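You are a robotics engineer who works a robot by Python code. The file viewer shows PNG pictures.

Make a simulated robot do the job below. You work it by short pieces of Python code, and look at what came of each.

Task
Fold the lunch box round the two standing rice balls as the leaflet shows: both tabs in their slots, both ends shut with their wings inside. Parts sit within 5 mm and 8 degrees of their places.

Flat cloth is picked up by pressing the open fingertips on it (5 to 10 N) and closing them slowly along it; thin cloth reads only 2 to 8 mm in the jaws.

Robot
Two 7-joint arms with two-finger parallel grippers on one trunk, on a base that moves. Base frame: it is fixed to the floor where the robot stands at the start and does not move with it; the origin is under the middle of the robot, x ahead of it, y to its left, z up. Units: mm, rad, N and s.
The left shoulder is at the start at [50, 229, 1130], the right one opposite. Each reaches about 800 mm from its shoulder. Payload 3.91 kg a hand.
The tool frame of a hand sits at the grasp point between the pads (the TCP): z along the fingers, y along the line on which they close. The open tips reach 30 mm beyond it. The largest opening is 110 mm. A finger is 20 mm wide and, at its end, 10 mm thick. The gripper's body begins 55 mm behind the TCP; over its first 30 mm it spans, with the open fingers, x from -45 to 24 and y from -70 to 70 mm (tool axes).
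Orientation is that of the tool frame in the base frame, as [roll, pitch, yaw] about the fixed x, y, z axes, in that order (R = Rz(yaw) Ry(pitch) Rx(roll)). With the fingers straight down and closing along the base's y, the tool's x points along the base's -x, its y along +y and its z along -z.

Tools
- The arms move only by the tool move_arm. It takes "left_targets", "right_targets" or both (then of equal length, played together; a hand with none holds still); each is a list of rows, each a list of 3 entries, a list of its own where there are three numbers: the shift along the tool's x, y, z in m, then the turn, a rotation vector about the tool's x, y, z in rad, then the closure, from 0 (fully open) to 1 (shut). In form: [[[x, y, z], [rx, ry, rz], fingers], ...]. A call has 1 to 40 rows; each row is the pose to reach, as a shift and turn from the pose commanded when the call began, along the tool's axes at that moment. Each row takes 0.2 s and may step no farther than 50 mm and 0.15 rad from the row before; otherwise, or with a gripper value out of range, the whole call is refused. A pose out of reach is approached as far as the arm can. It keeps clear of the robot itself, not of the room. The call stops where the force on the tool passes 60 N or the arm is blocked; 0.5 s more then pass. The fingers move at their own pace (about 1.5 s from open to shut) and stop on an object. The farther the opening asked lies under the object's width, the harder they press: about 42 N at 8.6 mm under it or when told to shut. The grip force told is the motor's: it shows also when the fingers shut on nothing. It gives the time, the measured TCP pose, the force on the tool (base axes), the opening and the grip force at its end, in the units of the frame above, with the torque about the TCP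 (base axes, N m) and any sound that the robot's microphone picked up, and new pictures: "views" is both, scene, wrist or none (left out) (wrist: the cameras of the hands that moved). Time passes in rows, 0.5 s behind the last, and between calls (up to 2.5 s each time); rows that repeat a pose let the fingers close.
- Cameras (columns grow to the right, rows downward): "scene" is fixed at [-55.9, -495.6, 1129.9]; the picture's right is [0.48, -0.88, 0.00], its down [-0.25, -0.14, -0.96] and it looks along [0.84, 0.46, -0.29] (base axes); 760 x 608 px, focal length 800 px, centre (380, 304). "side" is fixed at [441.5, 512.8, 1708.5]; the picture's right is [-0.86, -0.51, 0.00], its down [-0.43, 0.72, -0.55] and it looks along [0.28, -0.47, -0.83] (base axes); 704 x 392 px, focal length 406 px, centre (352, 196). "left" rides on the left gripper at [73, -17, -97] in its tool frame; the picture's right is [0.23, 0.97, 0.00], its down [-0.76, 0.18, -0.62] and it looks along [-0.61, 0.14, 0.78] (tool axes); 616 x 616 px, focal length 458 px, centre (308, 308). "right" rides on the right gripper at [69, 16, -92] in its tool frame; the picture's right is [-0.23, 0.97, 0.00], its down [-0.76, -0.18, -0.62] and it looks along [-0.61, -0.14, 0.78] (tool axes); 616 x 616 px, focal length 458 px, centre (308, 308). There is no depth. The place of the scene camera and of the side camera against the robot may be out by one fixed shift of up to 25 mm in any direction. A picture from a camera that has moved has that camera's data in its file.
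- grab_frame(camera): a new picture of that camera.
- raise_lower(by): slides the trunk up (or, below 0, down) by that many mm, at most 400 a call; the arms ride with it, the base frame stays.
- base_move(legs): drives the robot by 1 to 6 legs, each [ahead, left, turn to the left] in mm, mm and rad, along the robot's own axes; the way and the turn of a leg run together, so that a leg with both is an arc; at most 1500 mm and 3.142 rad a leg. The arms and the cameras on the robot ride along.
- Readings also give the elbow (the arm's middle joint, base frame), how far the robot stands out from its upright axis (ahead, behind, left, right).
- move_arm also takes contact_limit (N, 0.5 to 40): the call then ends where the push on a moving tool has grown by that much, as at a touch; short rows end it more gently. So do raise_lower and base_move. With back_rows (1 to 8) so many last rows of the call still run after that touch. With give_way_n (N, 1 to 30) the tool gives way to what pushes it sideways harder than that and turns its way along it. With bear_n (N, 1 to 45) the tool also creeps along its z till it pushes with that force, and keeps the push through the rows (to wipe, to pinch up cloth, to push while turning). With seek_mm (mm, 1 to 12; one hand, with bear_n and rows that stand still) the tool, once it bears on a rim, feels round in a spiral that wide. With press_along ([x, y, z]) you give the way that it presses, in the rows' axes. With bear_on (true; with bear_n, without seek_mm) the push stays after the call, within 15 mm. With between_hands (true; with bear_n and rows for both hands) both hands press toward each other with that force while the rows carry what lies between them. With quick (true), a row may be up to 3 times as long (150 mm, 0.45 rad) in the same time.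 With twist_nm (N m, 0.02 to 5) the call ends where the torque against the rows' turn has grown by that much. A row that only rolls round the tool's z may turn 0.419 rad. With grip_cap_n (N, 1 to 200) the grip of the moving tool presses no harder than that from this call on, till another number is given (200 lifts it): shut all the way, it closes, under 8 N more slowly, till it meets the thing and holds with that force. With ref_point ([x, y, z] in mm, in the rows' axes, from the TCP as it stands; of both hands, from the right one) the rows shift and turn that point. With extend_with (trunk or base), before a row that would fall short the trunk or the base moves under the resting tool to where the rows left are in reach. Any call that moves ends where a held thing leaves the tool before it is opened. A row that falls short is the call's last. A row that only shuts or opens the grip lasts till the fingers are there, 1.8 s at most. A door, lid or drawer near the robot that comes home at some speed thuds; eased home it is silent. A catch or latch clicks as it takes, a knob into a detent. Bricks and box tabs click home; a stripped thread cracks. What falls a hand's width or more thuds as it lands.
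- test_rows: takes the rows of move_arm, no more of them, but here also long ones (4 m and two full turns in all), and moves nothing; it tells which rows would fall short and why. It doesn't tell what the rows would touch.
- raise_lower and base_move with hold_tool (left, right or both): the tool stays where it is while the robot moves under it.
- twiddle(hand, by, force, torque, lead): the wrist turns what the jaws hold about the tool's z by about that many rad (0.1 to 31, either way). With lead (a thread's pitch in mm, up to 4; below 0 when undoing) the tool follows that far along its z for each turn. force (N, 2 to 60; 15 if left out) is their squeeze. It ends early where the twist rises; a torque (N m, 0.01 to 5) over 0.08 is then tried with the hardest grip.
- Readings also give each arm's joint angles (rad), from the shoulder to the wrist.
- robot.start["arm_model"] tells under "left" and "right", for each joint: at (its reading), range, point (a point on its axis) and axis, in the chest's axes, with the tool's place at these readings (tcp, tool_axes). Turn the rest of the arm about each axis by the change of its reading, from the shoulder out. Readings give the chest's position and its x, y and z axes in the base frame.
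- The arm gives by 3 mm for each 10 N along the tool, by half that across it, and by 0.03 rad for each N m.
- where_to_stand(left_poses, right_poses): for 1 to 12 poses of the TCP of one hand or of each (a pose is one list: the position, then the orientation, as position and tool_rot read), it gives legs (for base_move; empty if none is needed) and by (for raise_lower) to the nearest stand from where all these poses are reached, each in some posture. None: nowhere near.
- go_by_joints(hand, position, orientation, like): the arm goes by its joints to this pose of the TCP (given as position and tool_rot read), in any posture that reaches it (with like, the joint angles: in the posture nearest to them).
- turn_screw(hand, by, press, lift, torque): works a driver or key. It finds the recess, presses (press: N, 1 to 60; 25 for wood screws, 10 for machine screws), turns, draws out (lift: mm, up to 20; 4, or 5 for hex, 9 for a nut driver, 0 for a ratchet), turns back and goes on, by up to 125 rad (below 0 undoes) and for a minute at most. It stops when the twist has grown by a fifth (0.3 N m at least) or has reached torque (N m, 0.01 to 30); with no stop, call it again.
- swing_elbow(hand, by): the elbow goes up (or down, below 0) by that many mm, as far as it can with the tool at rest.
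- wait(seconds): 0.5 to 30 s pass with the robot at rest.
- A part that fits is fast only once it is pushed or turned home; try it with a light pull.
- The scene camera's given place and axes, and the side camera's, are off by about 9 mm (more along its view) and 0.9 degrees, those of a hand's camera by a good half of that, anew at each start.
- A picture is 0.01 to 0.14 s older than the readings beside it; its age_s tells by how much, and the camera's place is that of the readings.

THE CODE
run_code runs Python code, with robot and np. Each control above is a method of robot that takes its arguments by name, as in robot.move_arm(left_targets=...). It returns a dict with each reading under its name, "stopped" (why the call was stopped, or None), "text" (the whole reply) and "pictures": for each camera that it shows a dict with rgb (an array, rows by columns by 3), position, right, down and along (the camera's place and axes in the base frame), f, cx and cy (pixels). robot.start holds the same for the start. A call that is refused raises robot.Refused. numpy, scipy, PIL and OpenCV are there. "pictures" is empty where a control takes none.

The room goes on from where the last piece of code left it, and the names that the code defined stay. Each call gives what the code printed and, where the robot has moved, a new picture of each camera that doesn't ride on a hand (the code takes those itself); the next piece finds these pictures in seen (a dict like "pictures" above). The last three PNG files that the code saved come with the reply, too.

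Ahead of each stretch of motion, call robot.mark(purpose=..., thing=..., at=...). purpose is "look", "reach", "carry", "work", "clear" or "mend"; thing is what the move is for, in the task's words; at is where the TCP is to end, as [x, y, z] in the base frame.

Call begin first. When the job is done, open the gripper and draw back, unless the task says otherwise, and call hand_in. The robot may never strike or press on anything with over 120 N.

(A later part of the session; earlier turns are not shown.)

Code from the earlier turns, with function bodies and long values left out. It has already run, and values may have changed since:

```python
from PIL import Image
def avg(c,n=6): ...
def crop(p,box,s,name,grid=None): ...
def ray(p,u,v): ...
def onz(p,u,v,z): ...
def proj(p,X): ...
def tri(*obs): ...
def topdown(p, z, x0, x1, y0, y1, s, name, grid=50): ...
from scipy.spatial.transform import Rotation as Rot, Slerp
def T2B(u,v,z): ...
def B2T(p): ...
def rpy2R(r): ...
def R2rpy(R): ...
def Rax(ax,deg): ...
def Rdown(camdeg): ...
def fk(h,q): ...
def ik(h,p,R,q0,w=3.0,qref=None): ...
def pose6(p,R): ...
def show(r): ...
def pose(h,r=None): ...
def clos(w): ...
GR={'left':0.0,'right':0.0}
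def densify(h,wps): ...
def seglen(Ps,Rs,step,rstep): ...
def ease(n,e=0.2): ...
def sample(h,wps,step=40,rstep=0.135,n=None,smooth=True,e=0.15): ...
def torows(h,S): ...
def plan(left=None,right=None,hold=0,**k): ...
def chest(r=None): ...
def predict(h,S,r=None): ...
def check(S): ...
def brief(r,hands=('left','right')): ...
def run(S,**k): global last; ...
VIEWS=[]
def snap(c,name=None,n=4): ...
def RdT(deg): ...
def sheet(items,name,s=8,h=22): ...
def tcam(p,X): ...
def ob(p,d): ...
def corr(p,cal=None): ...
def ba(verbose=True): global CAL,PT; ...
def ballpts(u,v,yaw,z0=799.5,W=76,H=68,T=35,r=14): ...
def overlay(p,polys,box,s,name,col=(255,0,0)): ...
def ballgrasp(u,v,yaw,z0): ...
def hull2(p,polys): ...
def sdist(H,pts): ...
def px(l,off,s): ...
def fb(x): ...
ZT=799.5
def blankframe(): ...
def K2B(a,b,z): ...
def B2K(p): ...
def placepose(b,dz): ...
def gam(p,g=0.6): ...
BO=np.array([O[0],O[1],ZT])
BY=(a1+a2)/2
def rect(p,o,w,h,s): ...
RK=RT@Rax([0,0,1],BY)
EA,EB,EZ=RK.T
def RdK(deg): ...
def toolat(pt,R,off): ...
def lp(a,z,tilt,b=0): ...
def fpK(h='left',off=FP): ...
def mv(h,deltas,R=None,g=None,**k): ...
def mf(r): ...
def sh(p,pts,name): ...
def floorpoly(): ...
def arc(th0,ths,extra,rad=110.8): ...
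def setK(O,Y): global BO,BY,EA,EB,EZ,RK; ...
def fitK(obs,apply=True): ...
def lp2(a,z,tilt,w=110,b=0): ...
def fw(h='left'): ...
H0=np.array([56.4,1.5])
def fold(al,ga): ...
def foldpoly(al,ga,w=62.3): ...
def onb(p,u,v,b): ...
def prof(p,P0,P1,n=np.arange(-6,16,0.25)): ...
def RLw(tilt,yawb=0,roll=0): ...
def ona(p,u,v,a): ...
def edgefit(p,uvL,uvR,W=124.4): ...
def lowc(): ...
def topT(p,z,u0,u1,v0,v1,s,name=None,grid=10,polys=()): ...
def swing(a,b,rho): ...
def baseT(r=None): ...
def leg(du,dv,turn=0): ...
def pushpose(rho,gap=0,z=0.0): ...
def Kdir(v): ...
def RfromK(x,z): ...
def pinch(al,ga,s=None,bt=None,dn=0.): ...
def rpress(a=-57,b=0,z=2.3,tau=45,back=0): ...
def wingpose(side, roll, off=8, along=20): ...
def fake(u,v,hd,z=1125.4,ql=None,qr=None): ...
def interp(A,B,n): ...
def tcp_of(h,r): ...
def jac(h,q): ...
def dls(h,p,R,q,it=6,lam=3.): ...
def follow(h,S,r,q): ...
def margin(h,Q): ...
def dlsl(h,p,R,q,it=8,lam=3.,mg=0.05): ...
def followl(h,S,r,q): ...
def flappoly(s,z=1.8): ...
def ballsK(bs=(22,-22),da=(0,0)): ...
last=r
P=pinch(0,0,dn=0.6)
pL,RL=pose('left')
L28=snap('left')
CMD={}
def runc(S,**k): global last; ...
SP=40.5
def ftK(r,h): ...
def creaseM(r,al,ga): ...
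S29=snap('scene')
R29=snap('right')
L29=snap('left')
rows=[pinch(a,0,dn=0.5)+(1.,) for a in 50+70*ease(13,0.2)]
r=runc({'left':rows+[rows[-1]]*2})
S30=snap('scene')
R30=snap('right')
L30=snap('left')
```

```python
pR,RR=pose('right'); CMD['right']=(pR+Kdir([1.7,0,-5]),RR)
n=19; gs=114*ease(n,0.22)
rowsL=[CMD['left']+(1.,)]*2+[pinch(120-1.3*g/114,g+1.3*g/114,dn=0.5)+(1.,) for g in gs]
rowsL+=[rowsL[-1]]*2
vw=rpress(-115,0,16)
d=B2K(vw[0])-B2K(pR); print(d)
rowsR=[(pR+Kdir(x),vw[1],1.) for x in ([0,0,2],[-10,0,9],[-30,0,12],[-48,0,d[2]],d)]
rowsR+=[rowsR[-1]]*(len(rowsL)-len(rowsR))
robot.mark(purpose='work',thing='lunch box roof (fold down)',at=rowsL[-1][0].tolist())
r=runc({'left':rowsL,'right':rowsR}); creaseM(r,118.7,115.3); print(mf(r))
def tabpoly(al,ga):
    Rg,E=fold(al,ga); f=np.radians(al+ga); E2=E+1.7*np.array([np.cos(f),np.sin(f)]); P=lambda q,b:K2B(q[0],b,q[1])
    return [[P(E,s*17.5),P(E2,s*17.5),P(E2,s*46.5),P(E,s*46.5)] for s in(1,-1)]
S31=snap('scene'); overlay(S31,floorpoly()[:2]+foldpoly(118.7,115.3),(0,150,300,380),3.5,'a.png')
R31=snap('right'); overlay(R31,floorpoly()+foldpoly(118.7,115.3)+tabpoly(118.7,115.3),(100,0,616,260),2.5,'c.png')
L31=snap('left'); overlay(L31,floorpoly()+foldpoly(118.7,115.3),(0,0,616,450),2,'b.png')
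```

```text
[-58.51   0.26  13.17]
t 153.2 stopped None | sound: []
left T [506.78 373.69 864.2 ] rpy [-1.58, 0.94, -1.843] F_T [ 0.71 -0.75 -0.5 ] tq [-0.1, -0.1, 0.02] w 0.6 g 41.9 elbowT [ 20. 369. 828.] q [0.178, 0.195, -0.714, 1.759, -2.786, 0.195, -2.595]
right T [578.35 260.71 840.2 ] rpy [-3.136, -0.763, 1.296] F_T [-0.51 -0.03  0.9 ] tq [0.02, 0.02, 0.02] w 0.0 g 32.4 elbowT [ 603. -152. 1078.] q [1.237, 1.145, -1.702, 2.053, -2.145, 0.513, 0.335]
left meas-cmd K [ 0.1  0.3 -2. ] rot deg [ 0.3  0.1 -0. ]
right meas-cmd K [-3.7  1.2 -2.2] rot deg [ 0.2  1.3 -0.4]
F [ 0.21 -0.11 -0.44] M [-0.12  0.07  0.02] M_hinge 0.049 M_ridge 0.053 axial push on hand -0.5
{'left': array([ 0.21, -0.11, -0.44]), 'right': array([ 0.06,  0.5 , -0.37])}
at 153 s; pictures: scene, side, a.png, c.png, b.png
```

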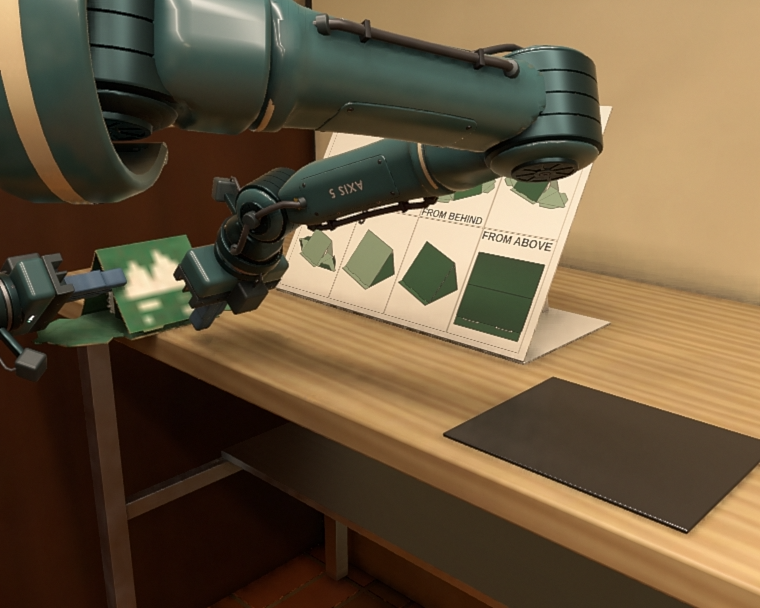

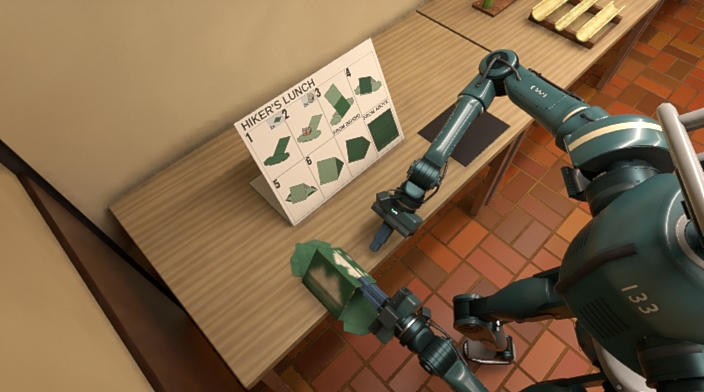

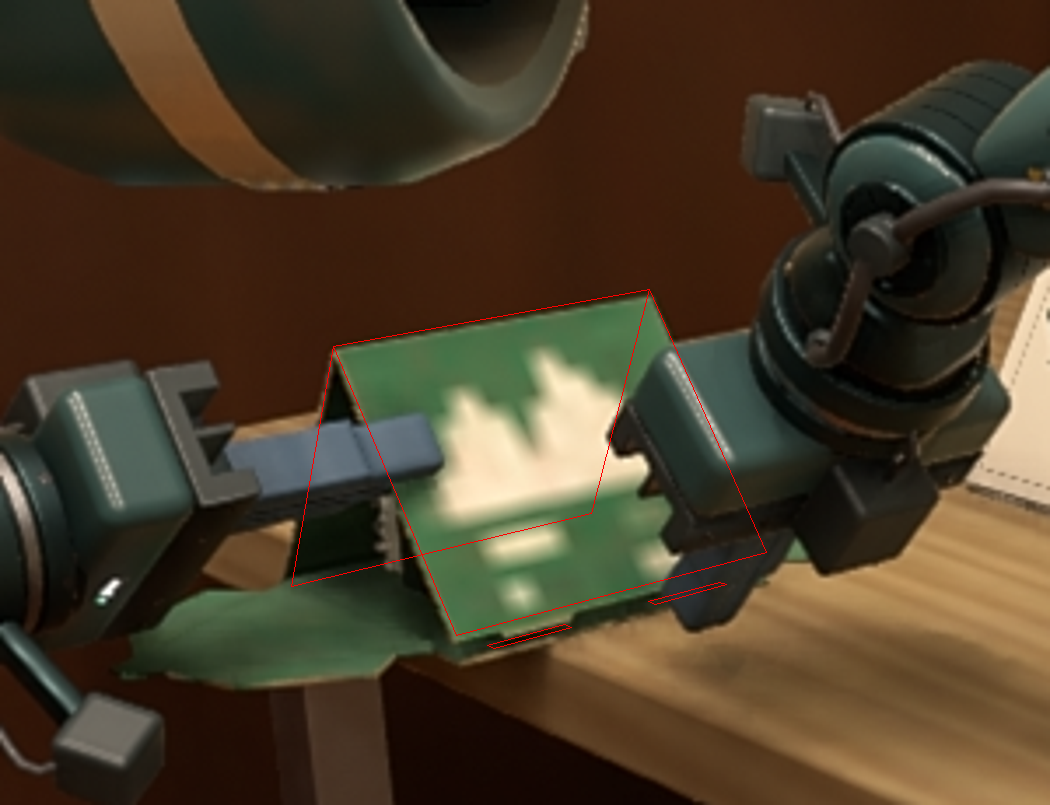

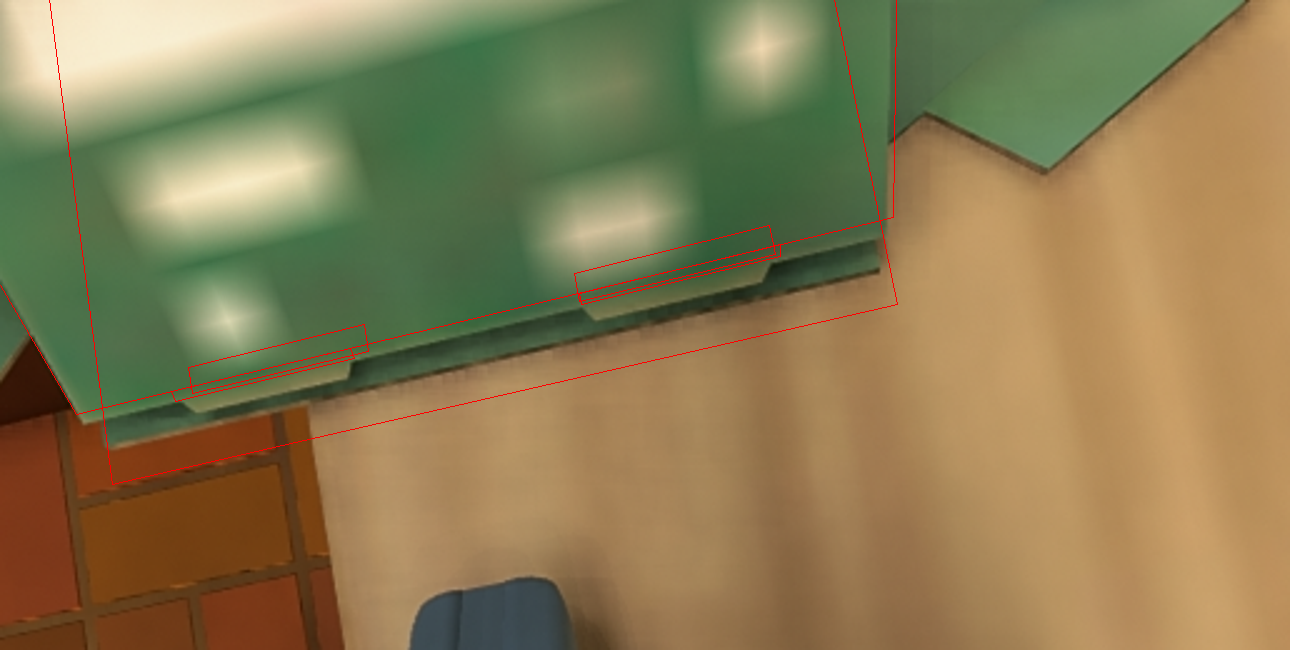

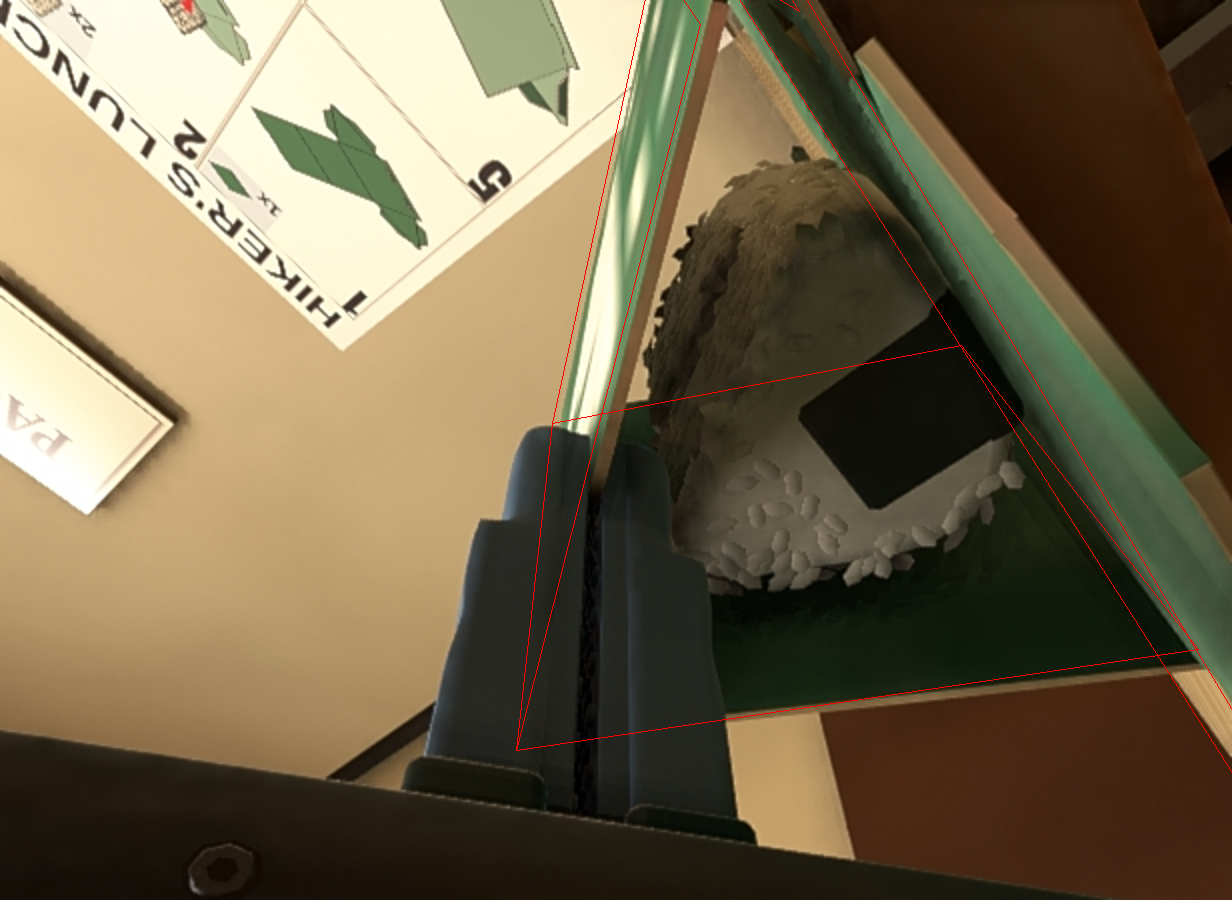

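```python
crop(R31,(120,110,300,200),6,'a.png',grid=20); crop(R31,(320,20,540,140),6,'b.png',grid=20); crop(L31,(300,0,460,110),7,'c.png',grid=20)
old=(BO.copy(),BY)
x=fitK([(R31,'lipL',(142.6,178.0)),(R31,'lipR',(451.8,108.0)),(R31,(-47.7,-73.5),(470,45.2)),(R31,(-61.7,-88.3),(518.4,68))],apply=False)
print('shift in K',(RK.T@(T2B(x[0],x[1],ZT)-K2B(0,0,0))), x[2]-BY)
p,R=pose('left'); print(B2K(p),R.T@RK)
def onplane(v,px,py,p0,n):
    o,d=ray(corr(v),px,py); return o+d*((p0-o)@n)/(d@n)
for nm,uv in [('BL',(133.6,168.8)),('BR',(452.8,94.4)),('tabR o',(405,112.5)),('tabR i',(339,128)),('tabL i',(239,150.5)),('tabL o',(178,164.8))]:
    X=onplane(R31,*uv,p-R[:,1]*0.85,R[:,1]); print(nm,B2K(X),'s',(X-p)@R[:,0]+SP)
```

```text
blank [580.31 399.43  89.12] res 1.5
shift in K [5.84 0.85 0.  ] -0.22430444576497166
[-20.73  74.07  64.7 ] [[-0.59  0.   -0.81]
 [ 0.81  0.   -0.59]
 [-0.   -1.   -0.01]]
BL [-62.36  62.21   9.08] s 109.91153324820024
BR [-62.58 -61.11   8.16] s 110.22903781821319
tabR o [-64.08 -43.98   6.19] s 112.77899900234212
tabR i [-64.09 -19.45   6.29] s 112.81430902322097
tabL i [-63.89  19.58   6.78] s 112.47976168209591
tabL o [-63.89  44.71   6.9 ] s 112.49760380094556
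at 153 s; pictures: a.png, b.png, c.png
```

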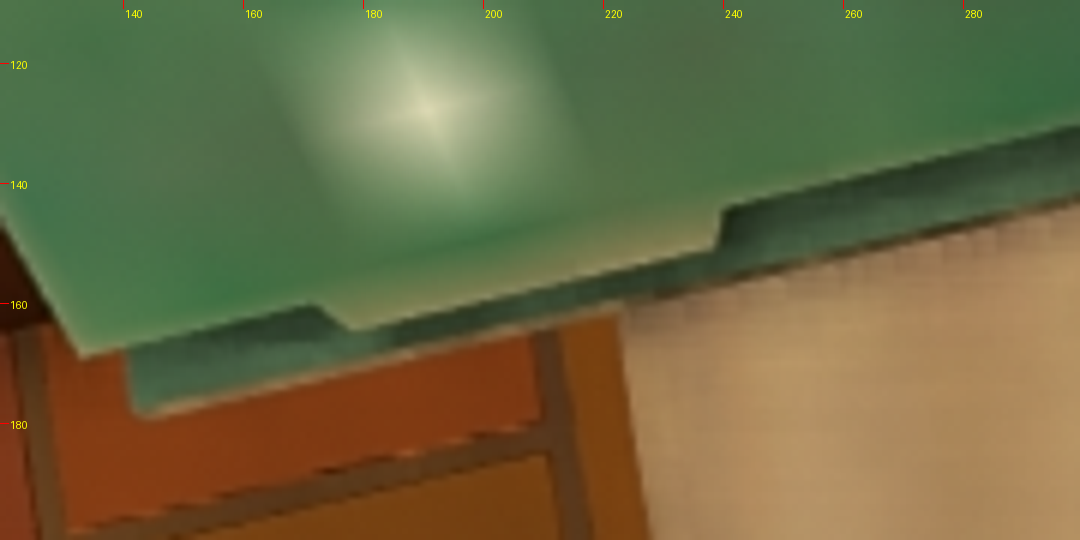

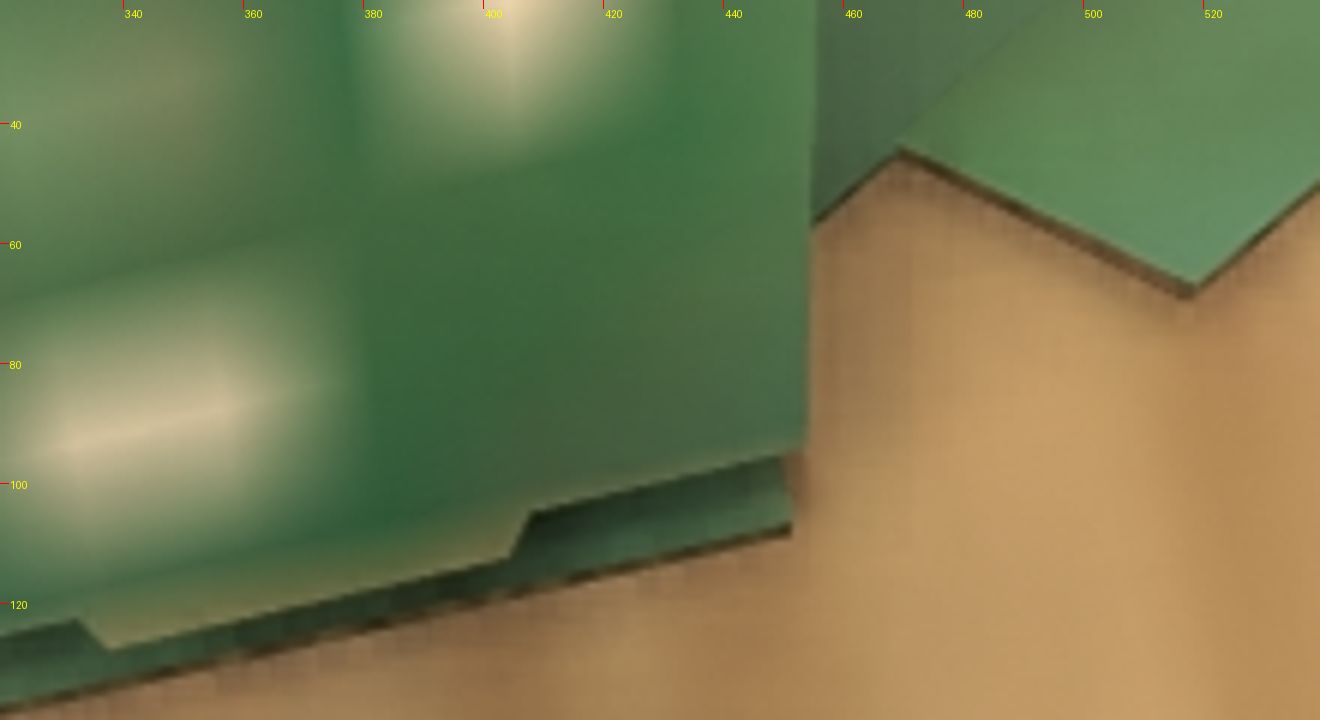

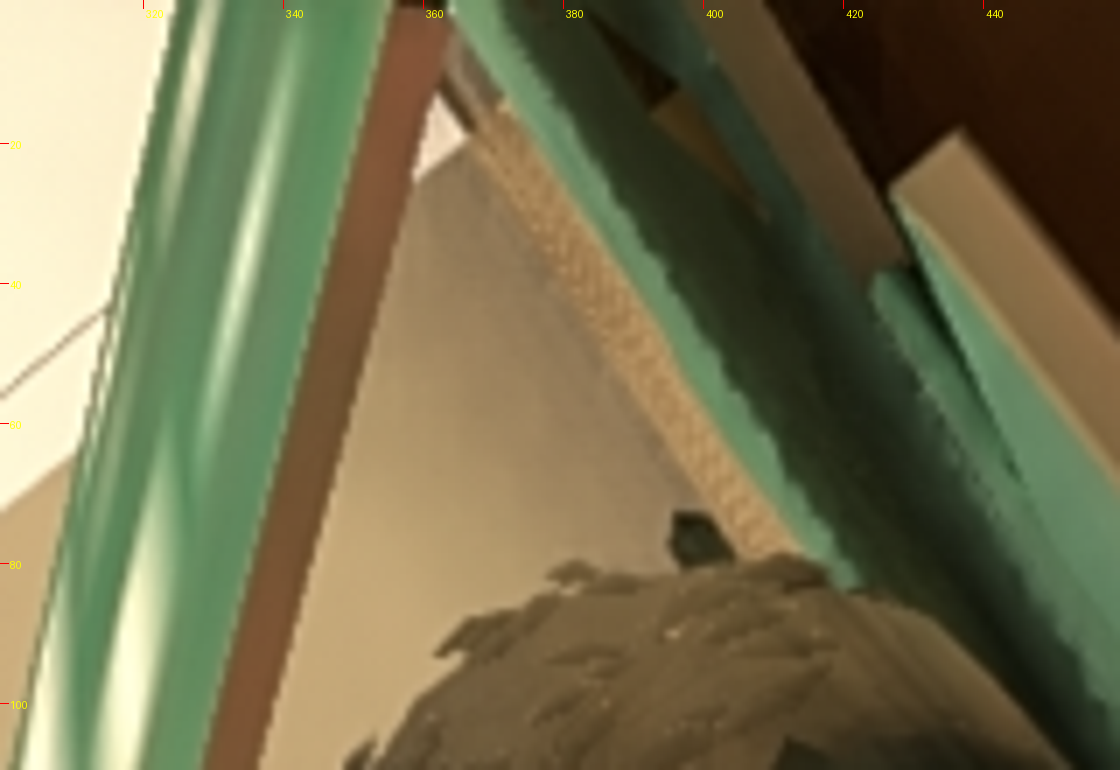

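```python
setK(x[:2],x[2]); LB=109.8
def rel(base,da,dz,ddeg,db=0.):
    "ridge shifted by da,dz and roof turned further by ddeg"
    p,R=base; rg=p-SP*R[:,0]; Q=Rax(-EB,ddeg); return rg+Q@(p-rg)+Kdir([da,db,dz]),Q@R
def state():
    p,R=pose('left'); rg=B2K(p-SP*R[:,0]); d=R[:,0]@RK; tip=rg+112.4*d
    print('ridge',rg[[0,2]].round(1),'dir %.1f'%(np.degrees(np.arctan2(d[2],d[0]))%360),'tab tip',tip[[0,2]].round(1),'LA %.1f'%np.hypot(rg[0]-H0[0],rg[2]-H0[1]))
state()
b0=CMD['left']; rows=[rel(b0,5.6*t,2.4*t,4.6*u)+(1.,) for t,u in((0.4,0.15),(0.8,0.5),(1,0.85),(1,1))]
print(rows[-1][1][:,0]@RK)
robot.mark(purpose='work',thing='lunch box tabs (into their slots)',at=rows[-1][0].tolist())
r=runc({'left':rows+[rows[-1]]}); state(); creaseM(r,118.5,120)
R32=snap('right'); overlay(R32,floorpoly(),(100,20,540,200),3,'a.png'); crop(R32,(100,20,540,200),3,'b.png',grid=20)
L32=snap('left'); crop(L32,(280,0,480,130),6,'c.png',grid=20)
```

```text
ridge [-3.  97.4] dir 233.9 tab tip [-69.3   6.6] LA 112.8
[-0.52 -0.   -0.85]
t 154.3 stopped None | sound: []
left T [507.29 382.91 864.7 ] rpy [-1.573, 1.016, -1.838] F_T [-0.1   0.39  0.8 ] tq [-0.08, -0.17, -0.02] w 0.6 g 41.5 elbowT [ 18. 378. 833.] q [0.204, 0.225, -0.728, 1.749, -2.801, 0.18, -2.62]
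left meas-cmd K [ 1.  -0.1 -2.1] rot deg [ 0.1  0.4 -0. ]
ridge [ 3.7 99.6] dir 238.2 tab tip [-55.5   4.1] LA 111.4
F [0.39 0.11 0.8 ] M [-0.18  0.03 -0.02] M_hinge 0.116 M_ridge 0.035 axial push on hand 0.5
at 154 s; pictures: scene, side, a.png, b.png, c.png
```

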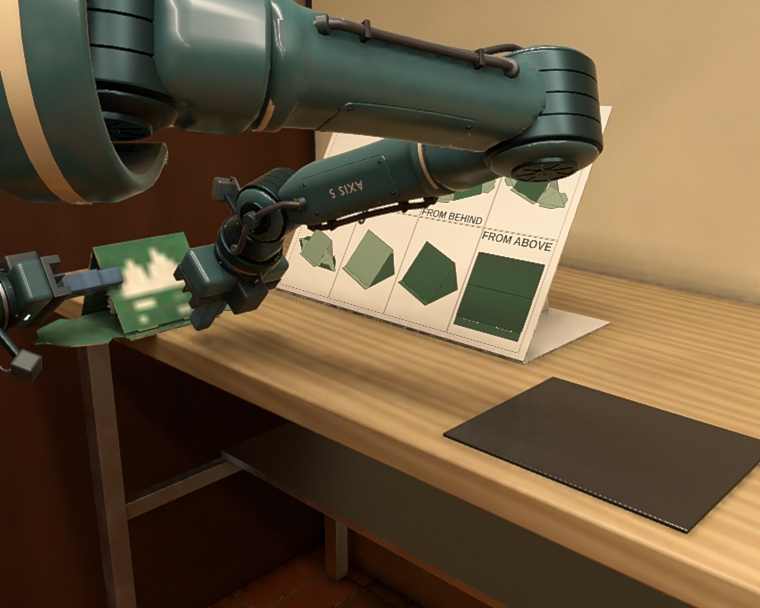

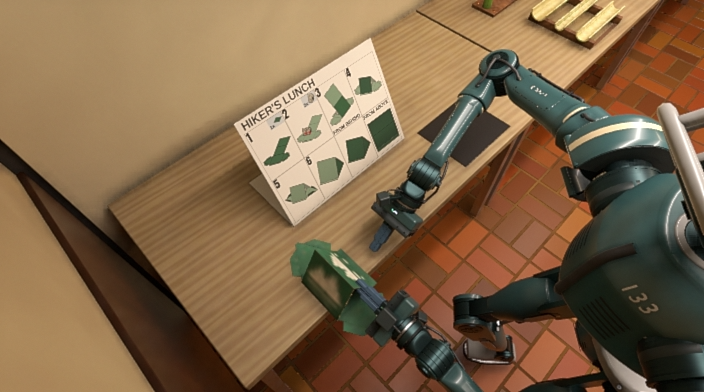

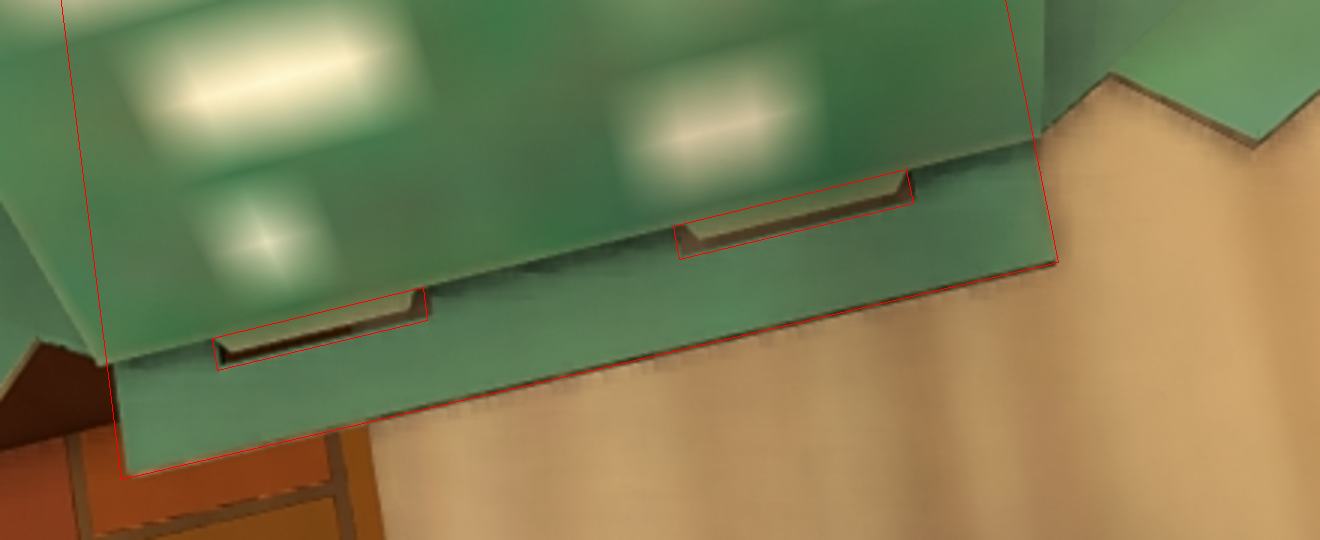

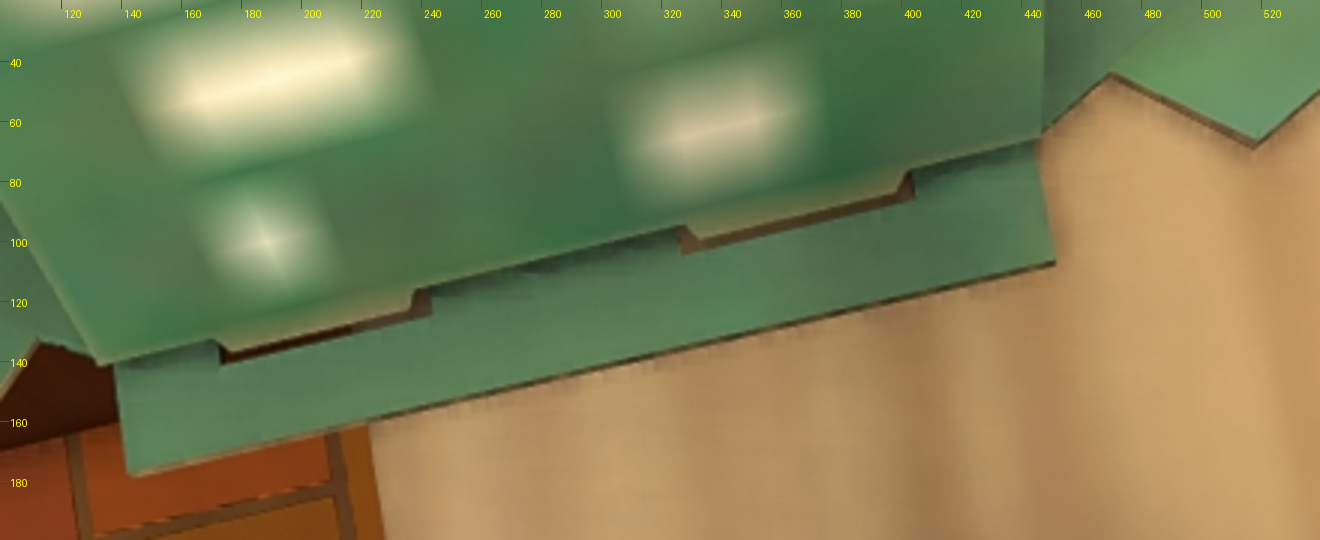

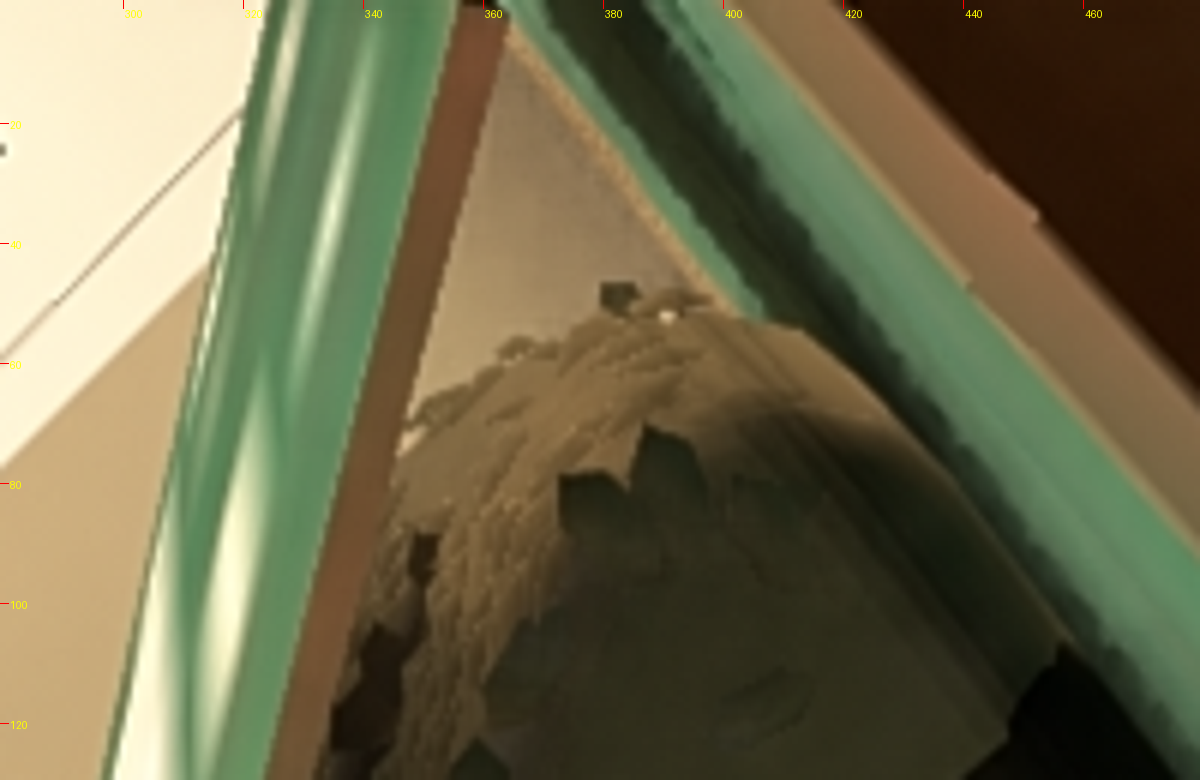

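```python
b0=CMD['left']; rows=[rel(b0,-3.1*t,-1.65*t,2.3*t)+(1.,) for t in (0.35,0.7,1,1,1)]
r=runc({'left':rows}); state(); creaseM(r,120,120); print(r['text'][-900:])
R33=snap('right'); overlay(R33,floorpoly(),(100,20,540,200),3,'a.png'); crop(R33,(100,20,540,200),3,'b.png',grid=20)
L33=snap('left'); Image.fromarray(L33['rgb']).save('c.png')
```

```text
t 155.4 stopped None | sound: ['heard: click, click']
left T [507.8  382.11 863.3 ] rpy [-1.57, 1.055, -1.834] F_T [-0.59  0.67  1.6 ] tq [-0.29, -0.17, -0.01] w 0.6 g 42.5 elbowT [ 18. 378. 833.] q [0.206, 0.227, -0.735, 1.744, -2.82, 0.171, -2.637]
left meas-cmd K [ 1.9 -0.6 -1. ] rot deg [0.  0.5 0. ]
ridge [ 1.5 99. ] dir 240.4 tab tip [-53.9   1.3] LA 111.9
F [0.14 0.27 1.81] M [-0.24  0.23 -0.01] M_hinge 0.379 M_ridge 0.264 axial push on hand 1.5
.4, 0.8, 1.6]
left_mean force: [-0.22, 0.21, 1.81]
left_torque: [-0.29, -0.17, -0.01]
left_width: 0.6
left_grip_force: 42.5
left_joint angles: [0.206, 0.227, -0.735, 1.744, -2.82, 0.171, -2.637]
left_elbow: [112.1, 361.5, 832.6]
right_position: [625.1, 107.5, 840.2]
right_tool_rot: [-3.136, -0.763, 1.296]
right_ft_force: [-0.2, 0.2, -0.1]
right_mean force: [0.16, 0.29, 0.15]
right_torque: [0.04, -0.01, -0.03]
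right_width: 0.0
right_grip_force: 32.3
right_joint angles: [1.237, 1.145, -1.702, 2.053, -2.145, 0.513, 0.335]
right_elbow: [545.5, -298.5, 1077.8]
left joints allow a turn about the tool's z of: [0.349, -1.396]
trunk travel left (down, up): [-347.0, 156.0]
robot x, y, heading: [138.4, 55.8, 0.506]
stands out: [515.0, 295.0, 350.0, 567.0]
chest position: [138.6, 53.9, 1127.5]
chest axes: [[0.8773, 0.4799, 0.0001], [-0.4799, 0.8773, -0.0001], [-0.0002, 0.0, 1.0]]
heard: click, click
at 155 s; pictures: scene, side, a.png, b.png, c.png
```

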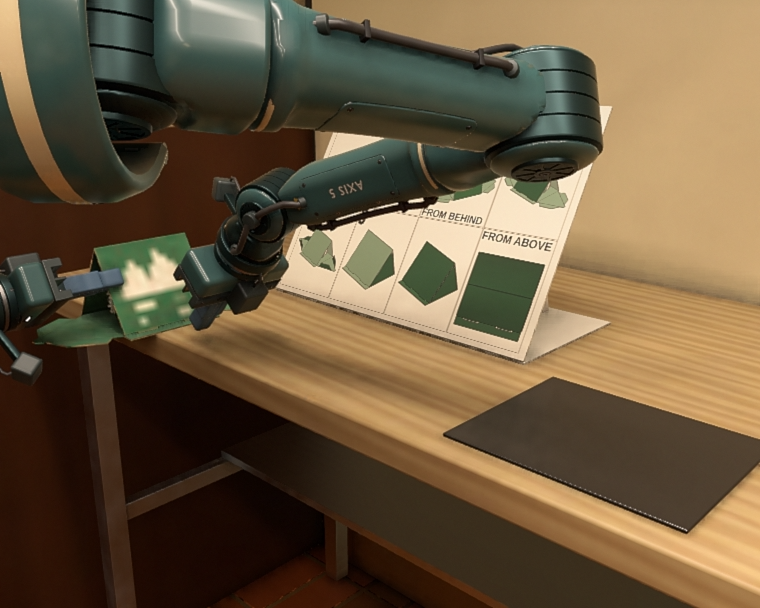

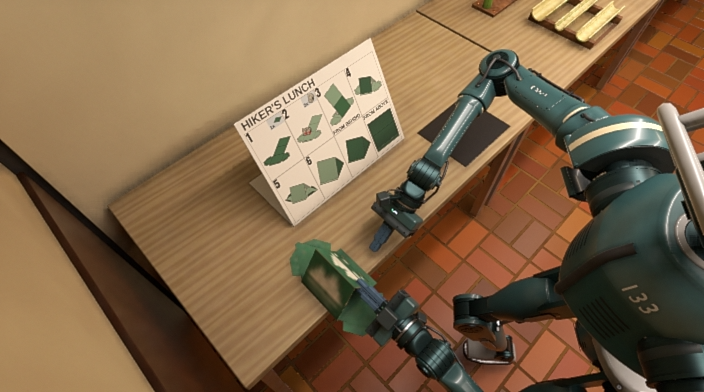

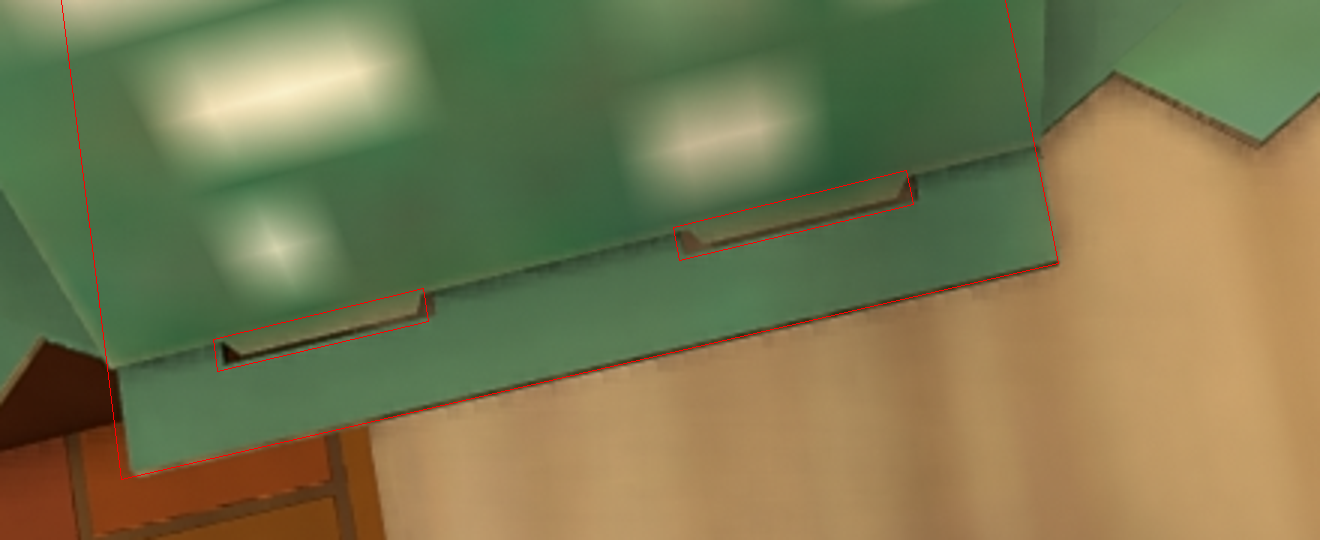

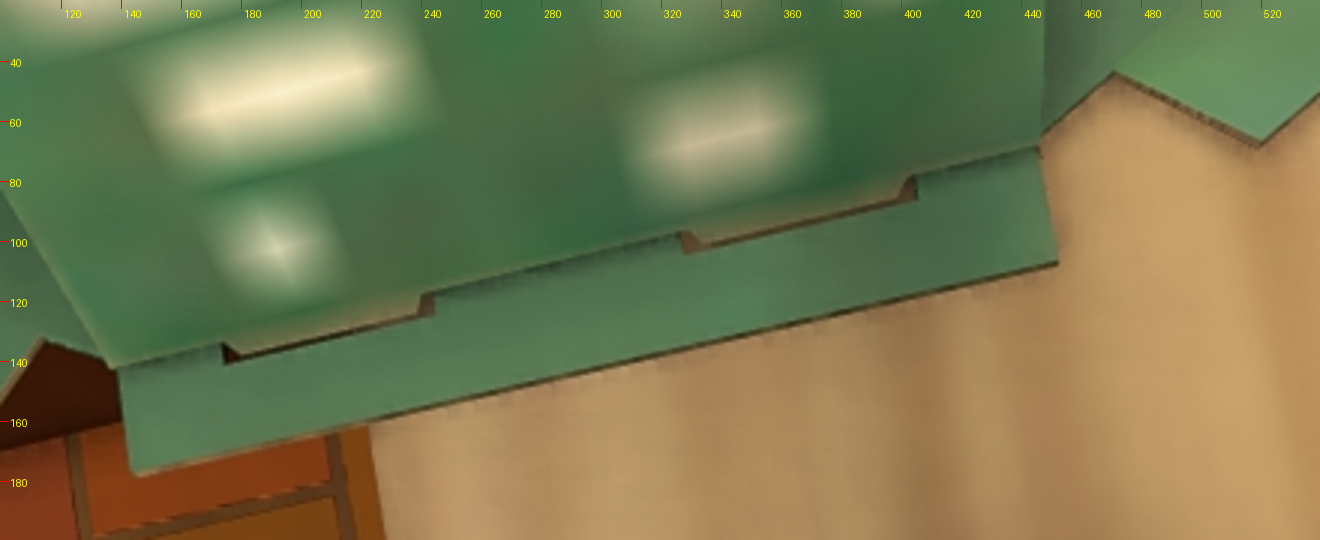

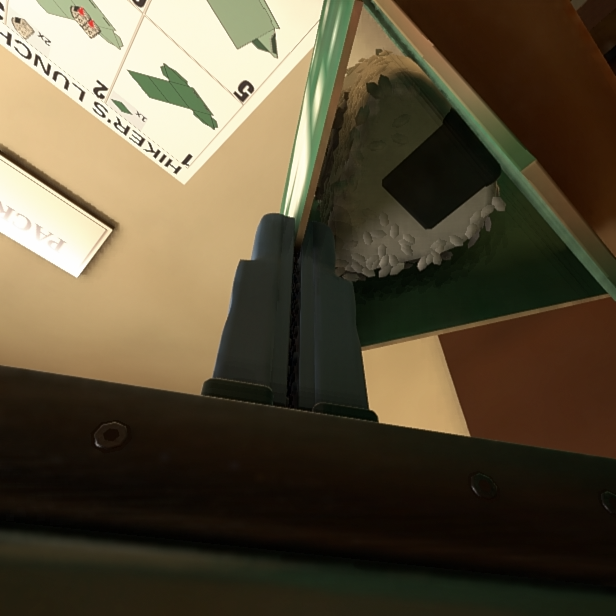

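```python
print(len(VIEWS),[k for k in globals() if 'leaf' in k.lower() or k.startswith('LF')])
crop(L30,(325,85,465,180),9,'a.png',grid=10)
crop(S31,(280,215,350,290),12,'b.png',grid=10)
crop(L29,(350,235,440,350),9,'c.png',grid=10)
```

```text
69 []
at 155 s; pictures: a.png, b.png, c.png
```

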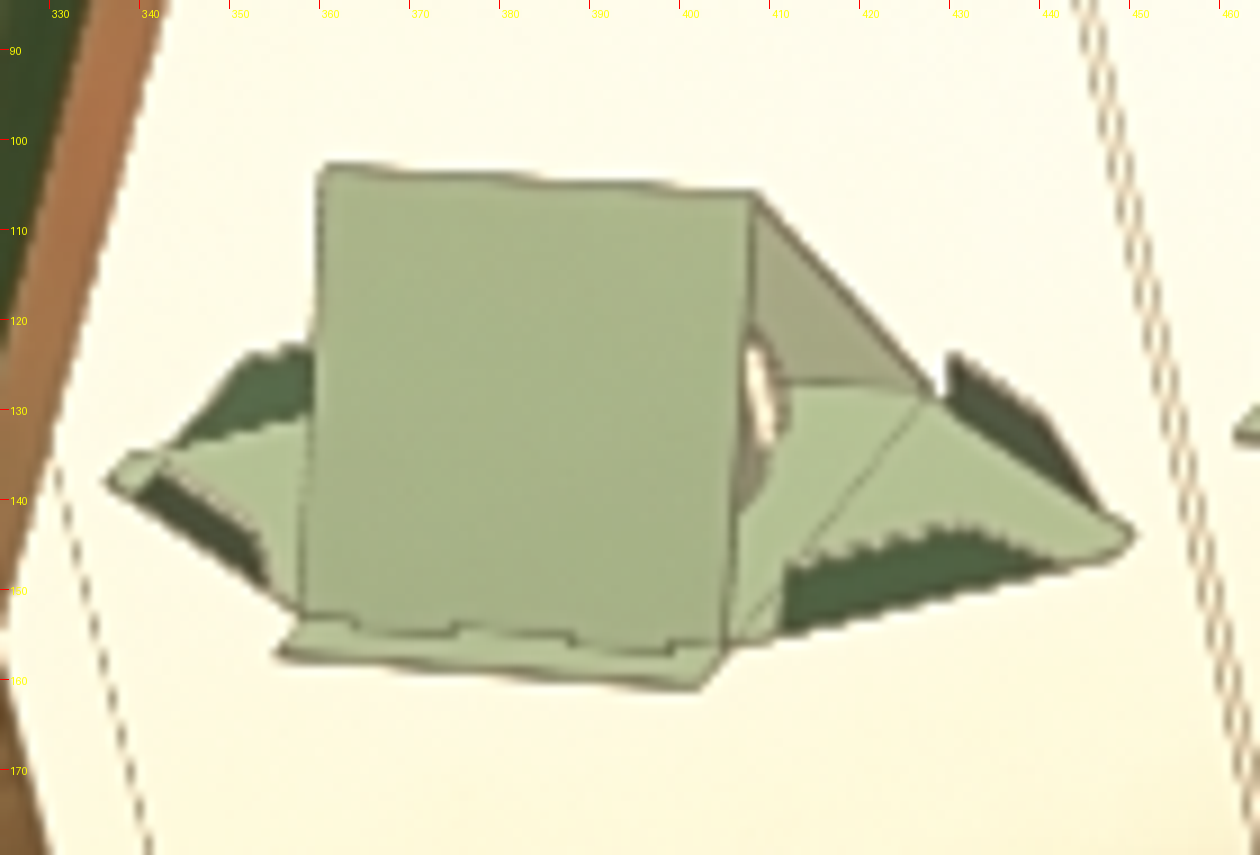

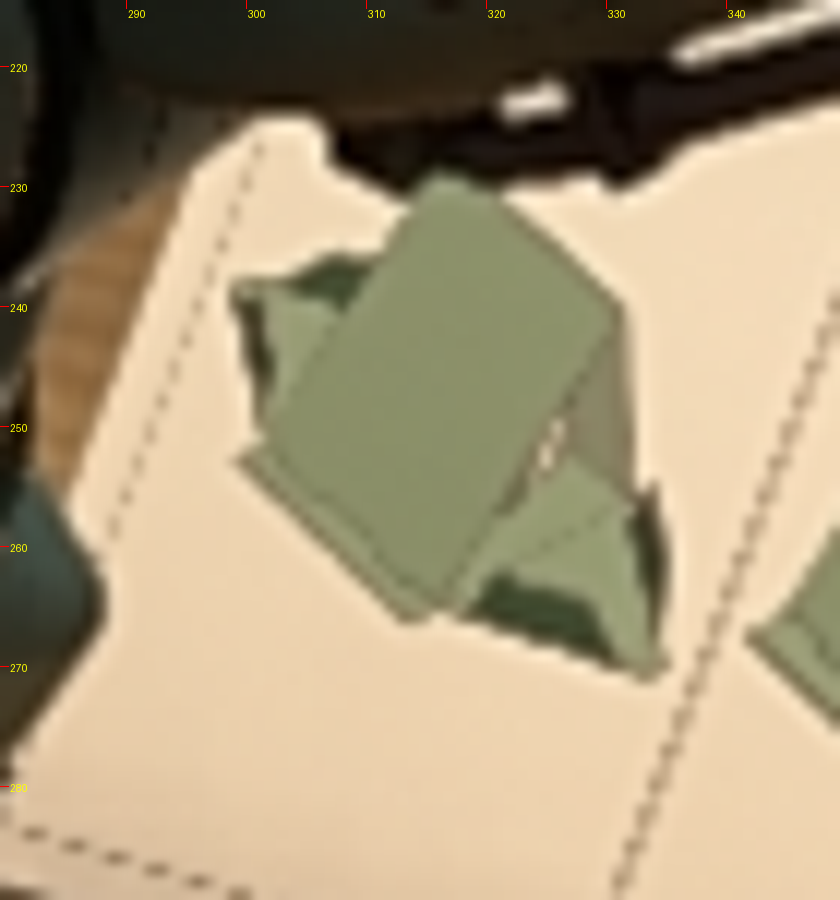

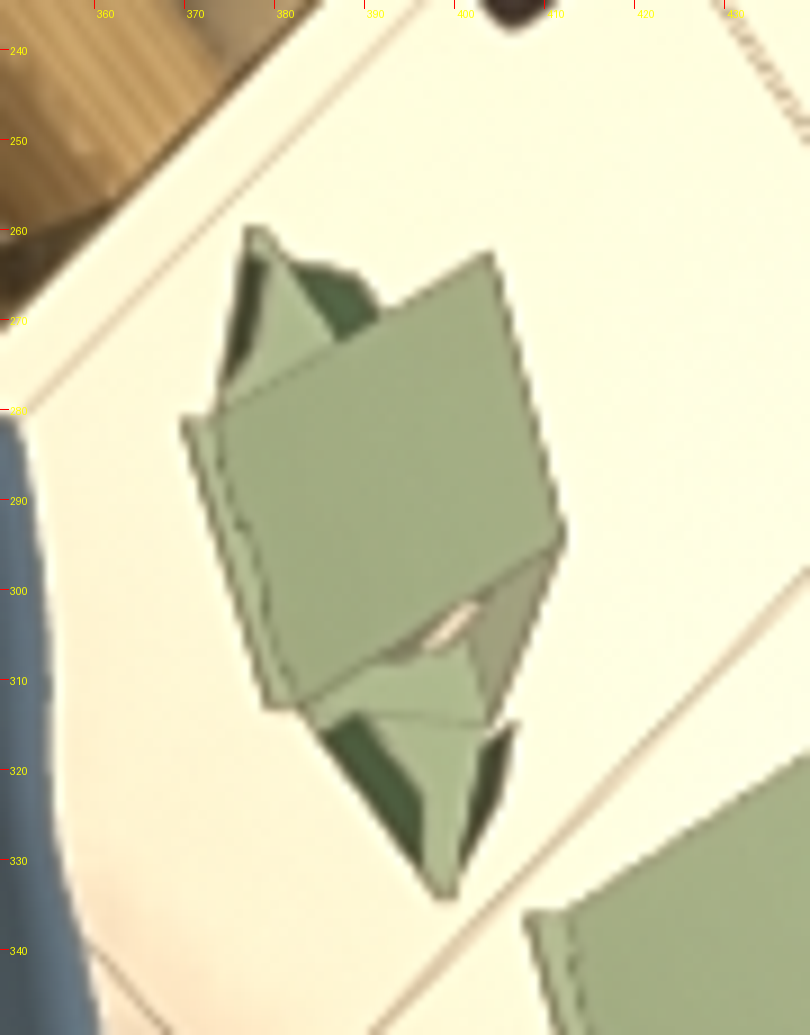

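```python
def wingpts(sa,sb,phi,th=0.):
    "P0,C2,C1,P1 of a wing in K (z from the hinge plane); sa side in a, sb end in b"
    P0=np.array([11.3,73.8,0]);P1=np.array([47.7,10.5,0]); d=(P1-P0)/np.linalg.norm(P1-P0); o=np.array([0.867,0.498,0]); w=o*np.cos(np.radians(phi))+np.array([0,0,1])*np.sin(np.radians(phi))
    Q=np.array([P0,P0+23.1*d+19.45*w,P0+67.1*d+19.45*w,P1]); t=np.radians(th)
    return np.c_[sa*Q[:,0],sb*(63+Q[:,1]*np.cos(t)-Q[:,2]*np.sin(t)),Q[:,1]*np.sin(t)+Q[:,2]*np.cos(t)]
base=[((0,62.3,98),(324,163)),((0,-62.3,98),(757,191)),((-69.9,62.5,0),(272,657)),((-69.9,-62.5,0),(702,690)),((-55.5,62.3,1),(300,613)),((-55.5,-62.3,1),(724,645)),((56.4,-62.5,0),(938,396)),((5,-148,0),(1137,535)),((-5,-148,0),(1117,561)),((-5,148,0),(105,482)),((5,148,0),(130,451))]
wobs=[(-1,-1,0,(1058,565)),(-1,-1,1,(955,526)),(-1,-1,2,(786,565)),(-1,-1,3,(782,637)),(1,-1,0,(1102,512)),(1,-1,1,(1042,410)),(1,-1,2,(950,349)),(1,-1,3,(948,408)),(-1,1,0,(135,497)),(-1,1,1,(157,474)),(-1,1,2,(257,535)),(-1,1,3,(268,587)),(1,1,1,(245,355)),(1,1,0,(170,447))]
def dlt(X,U):
    A=[];b=[]
    for x,u in zip(X/100,U/1000):
        A.append([*x,1,0,0,0,0,*(-u[0]*x)]); b.append(u[0]); A.append([0,0,0,0,*x,1,*(-u[1]*x)]); b.append(u[1])
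    p=np.linalg.lstsq(np.array(A),np.array(b),rcond=None)[0]; P=np.r_[p,1].reshape(3,4); h=np.c_[X/100,np.ones(len(X))]@P.T; return 1000*h[:,:2]/h[:,2:]-U
for phi in range(75,131,5):
    X=np.array([b[0] for b in base]+[wingpts(sa,sb,phi)[i] for sa,sb,i,u in wobs],float); U=np.array([b[1] for b in base]+[w[3] for w in wobs],float)
    e=dlt(X,U); print(phi,np.sqrt((e**2).mean()).round(2))
```

```text
75 6.0
80 5.06
85 4.49
90 4.48
95 5.06
100 6.09
105 7.42
110 8.92
115 10.53
120 12.19
125 13.87
130 15.56
at 155 s; pictures: none, as the robot has not moved
```

```python
x=fitK([(R33,'lipL',(143.8,177.0)),(R33,'lipR',(452.2,107.0)),(R33,(-47.7,-73.5),(471.3,44.6)),(R33,(-61.7,-88.3),(519.5,67.5))])
def wingpose(sa,phi,off=7.,along=48.,beta=8.,back=0.,flip=False,th=0.,up=0.):
    "left hand on the wing of the near (+b) end; tip's inner corner at (along, off)"
    P0=np.array([sa*11.3,136.8,1.5]); P1=np.array([sa*47.7,73.5,1.5]); d=(P1-P0)/np.linalg.norm(P1-P0); o=np.array([sa*0.867,0.498,0]); o=o-d*(o@d); o/=np.linalg.norm(o)
    w=o*np.cos(np.radians(phi))+np.array([0,0,1.])*np.sin(np.radians(phi)); b=np.radians(beta)
    z=np.cos(b)*d-np.sin(b)*w; xx=np.sin(b)*d+np.cos(b)*w
    tip=P0+along*d+off*w+10*xx-back*z+np.array([0,0,up]); R=RfromK(-xx if flip else xx,z)
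    return toolat(K2B(*tip),R,[0,0,30]),R
def ridgepose(ztip,b=-3.,cam=180.,a=0.2):
    R=RdT(BY-90+cam); return toolat(K2B(a,b,ztip),R,[0,0,30]),R
def via(A,B,t): return A[0]+(B[0]-A[0])*t,Slerp([0,1],Rot.from_matrix([A[1],B[1]]))(t).as_matrix()
def testc(S):
    T={}
    for h,s in S.items(): T[h+'_targets']=torows(h,s)
    t=robot.test_rows(**T); print('test:',t['text'],[len(s) for s in S.values()])
pL,RL=pose('left')
pre1=wingpose(-1,0,back=50)
WL=[(pL+EB*34,RL,clos(9)),(via((pL+EB*34,RL),pre1,0.55)[0]+Kdir([-8,8,8]),via((pL,RL),pre1,0.6)[1],clos(14)),(pre1[0],pre1[1],clos(16))]
SL=sample('left',WL,step=30)
seq=SL+[wingpose(-1,0)+(.8,)]+[wingpose(-1,p)+(.8,) for p in range(15,111,15)]
testc({'left':seq})
Q,E,W,err=followl('left',seq,last,last['left_joint angles']); print(Q[len(SL)-1],Q[-1],err,B2T(E[len(SL)-1]))
seq2=seq+[wingpose(-1,105,back=50)+(.8,),wingpose(1,0,back=70)+(.8,),wingpose(1,0)+(.8,)]+[wingpose(1,p)+(.8,) for p in range(15,111,15)]
testc({'left':seq2})
print([B2K(p+R@np.array([0,0,30])).round().tolist() for p,R,g in SL])
```

```text
blank [580.78 399.62  89.05] res 1.6
test: every row is in reach [19]
[ 0.79  0.75 -1.68  1.7  -2.24 -0.5  -1.62] [ 1.34  0.51 -2.21  1.57 -2.   -0.61  0.39] 0.04927826564797223 [-10.99 547.72 957.28]
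test: every row is in reach [29]
[[-18.0, 59.0, 64.0], [-19.0, 80.0, 64.0], [-23.0, 93.0, 61.0], [-27.0, 102.0, 56.0], [-30.0, 110.0, 50.0], [-32.0, 117.0, 43.0], [-35.0, 124.0, 36.0], [-36.0, 132.0, 28.0], [-35.0, 139.0, 18.0], [-33.0, 146.0, 7.0], [-32.0, 149.0, 1.0]]
at 155 s; pictures: scene, side
```

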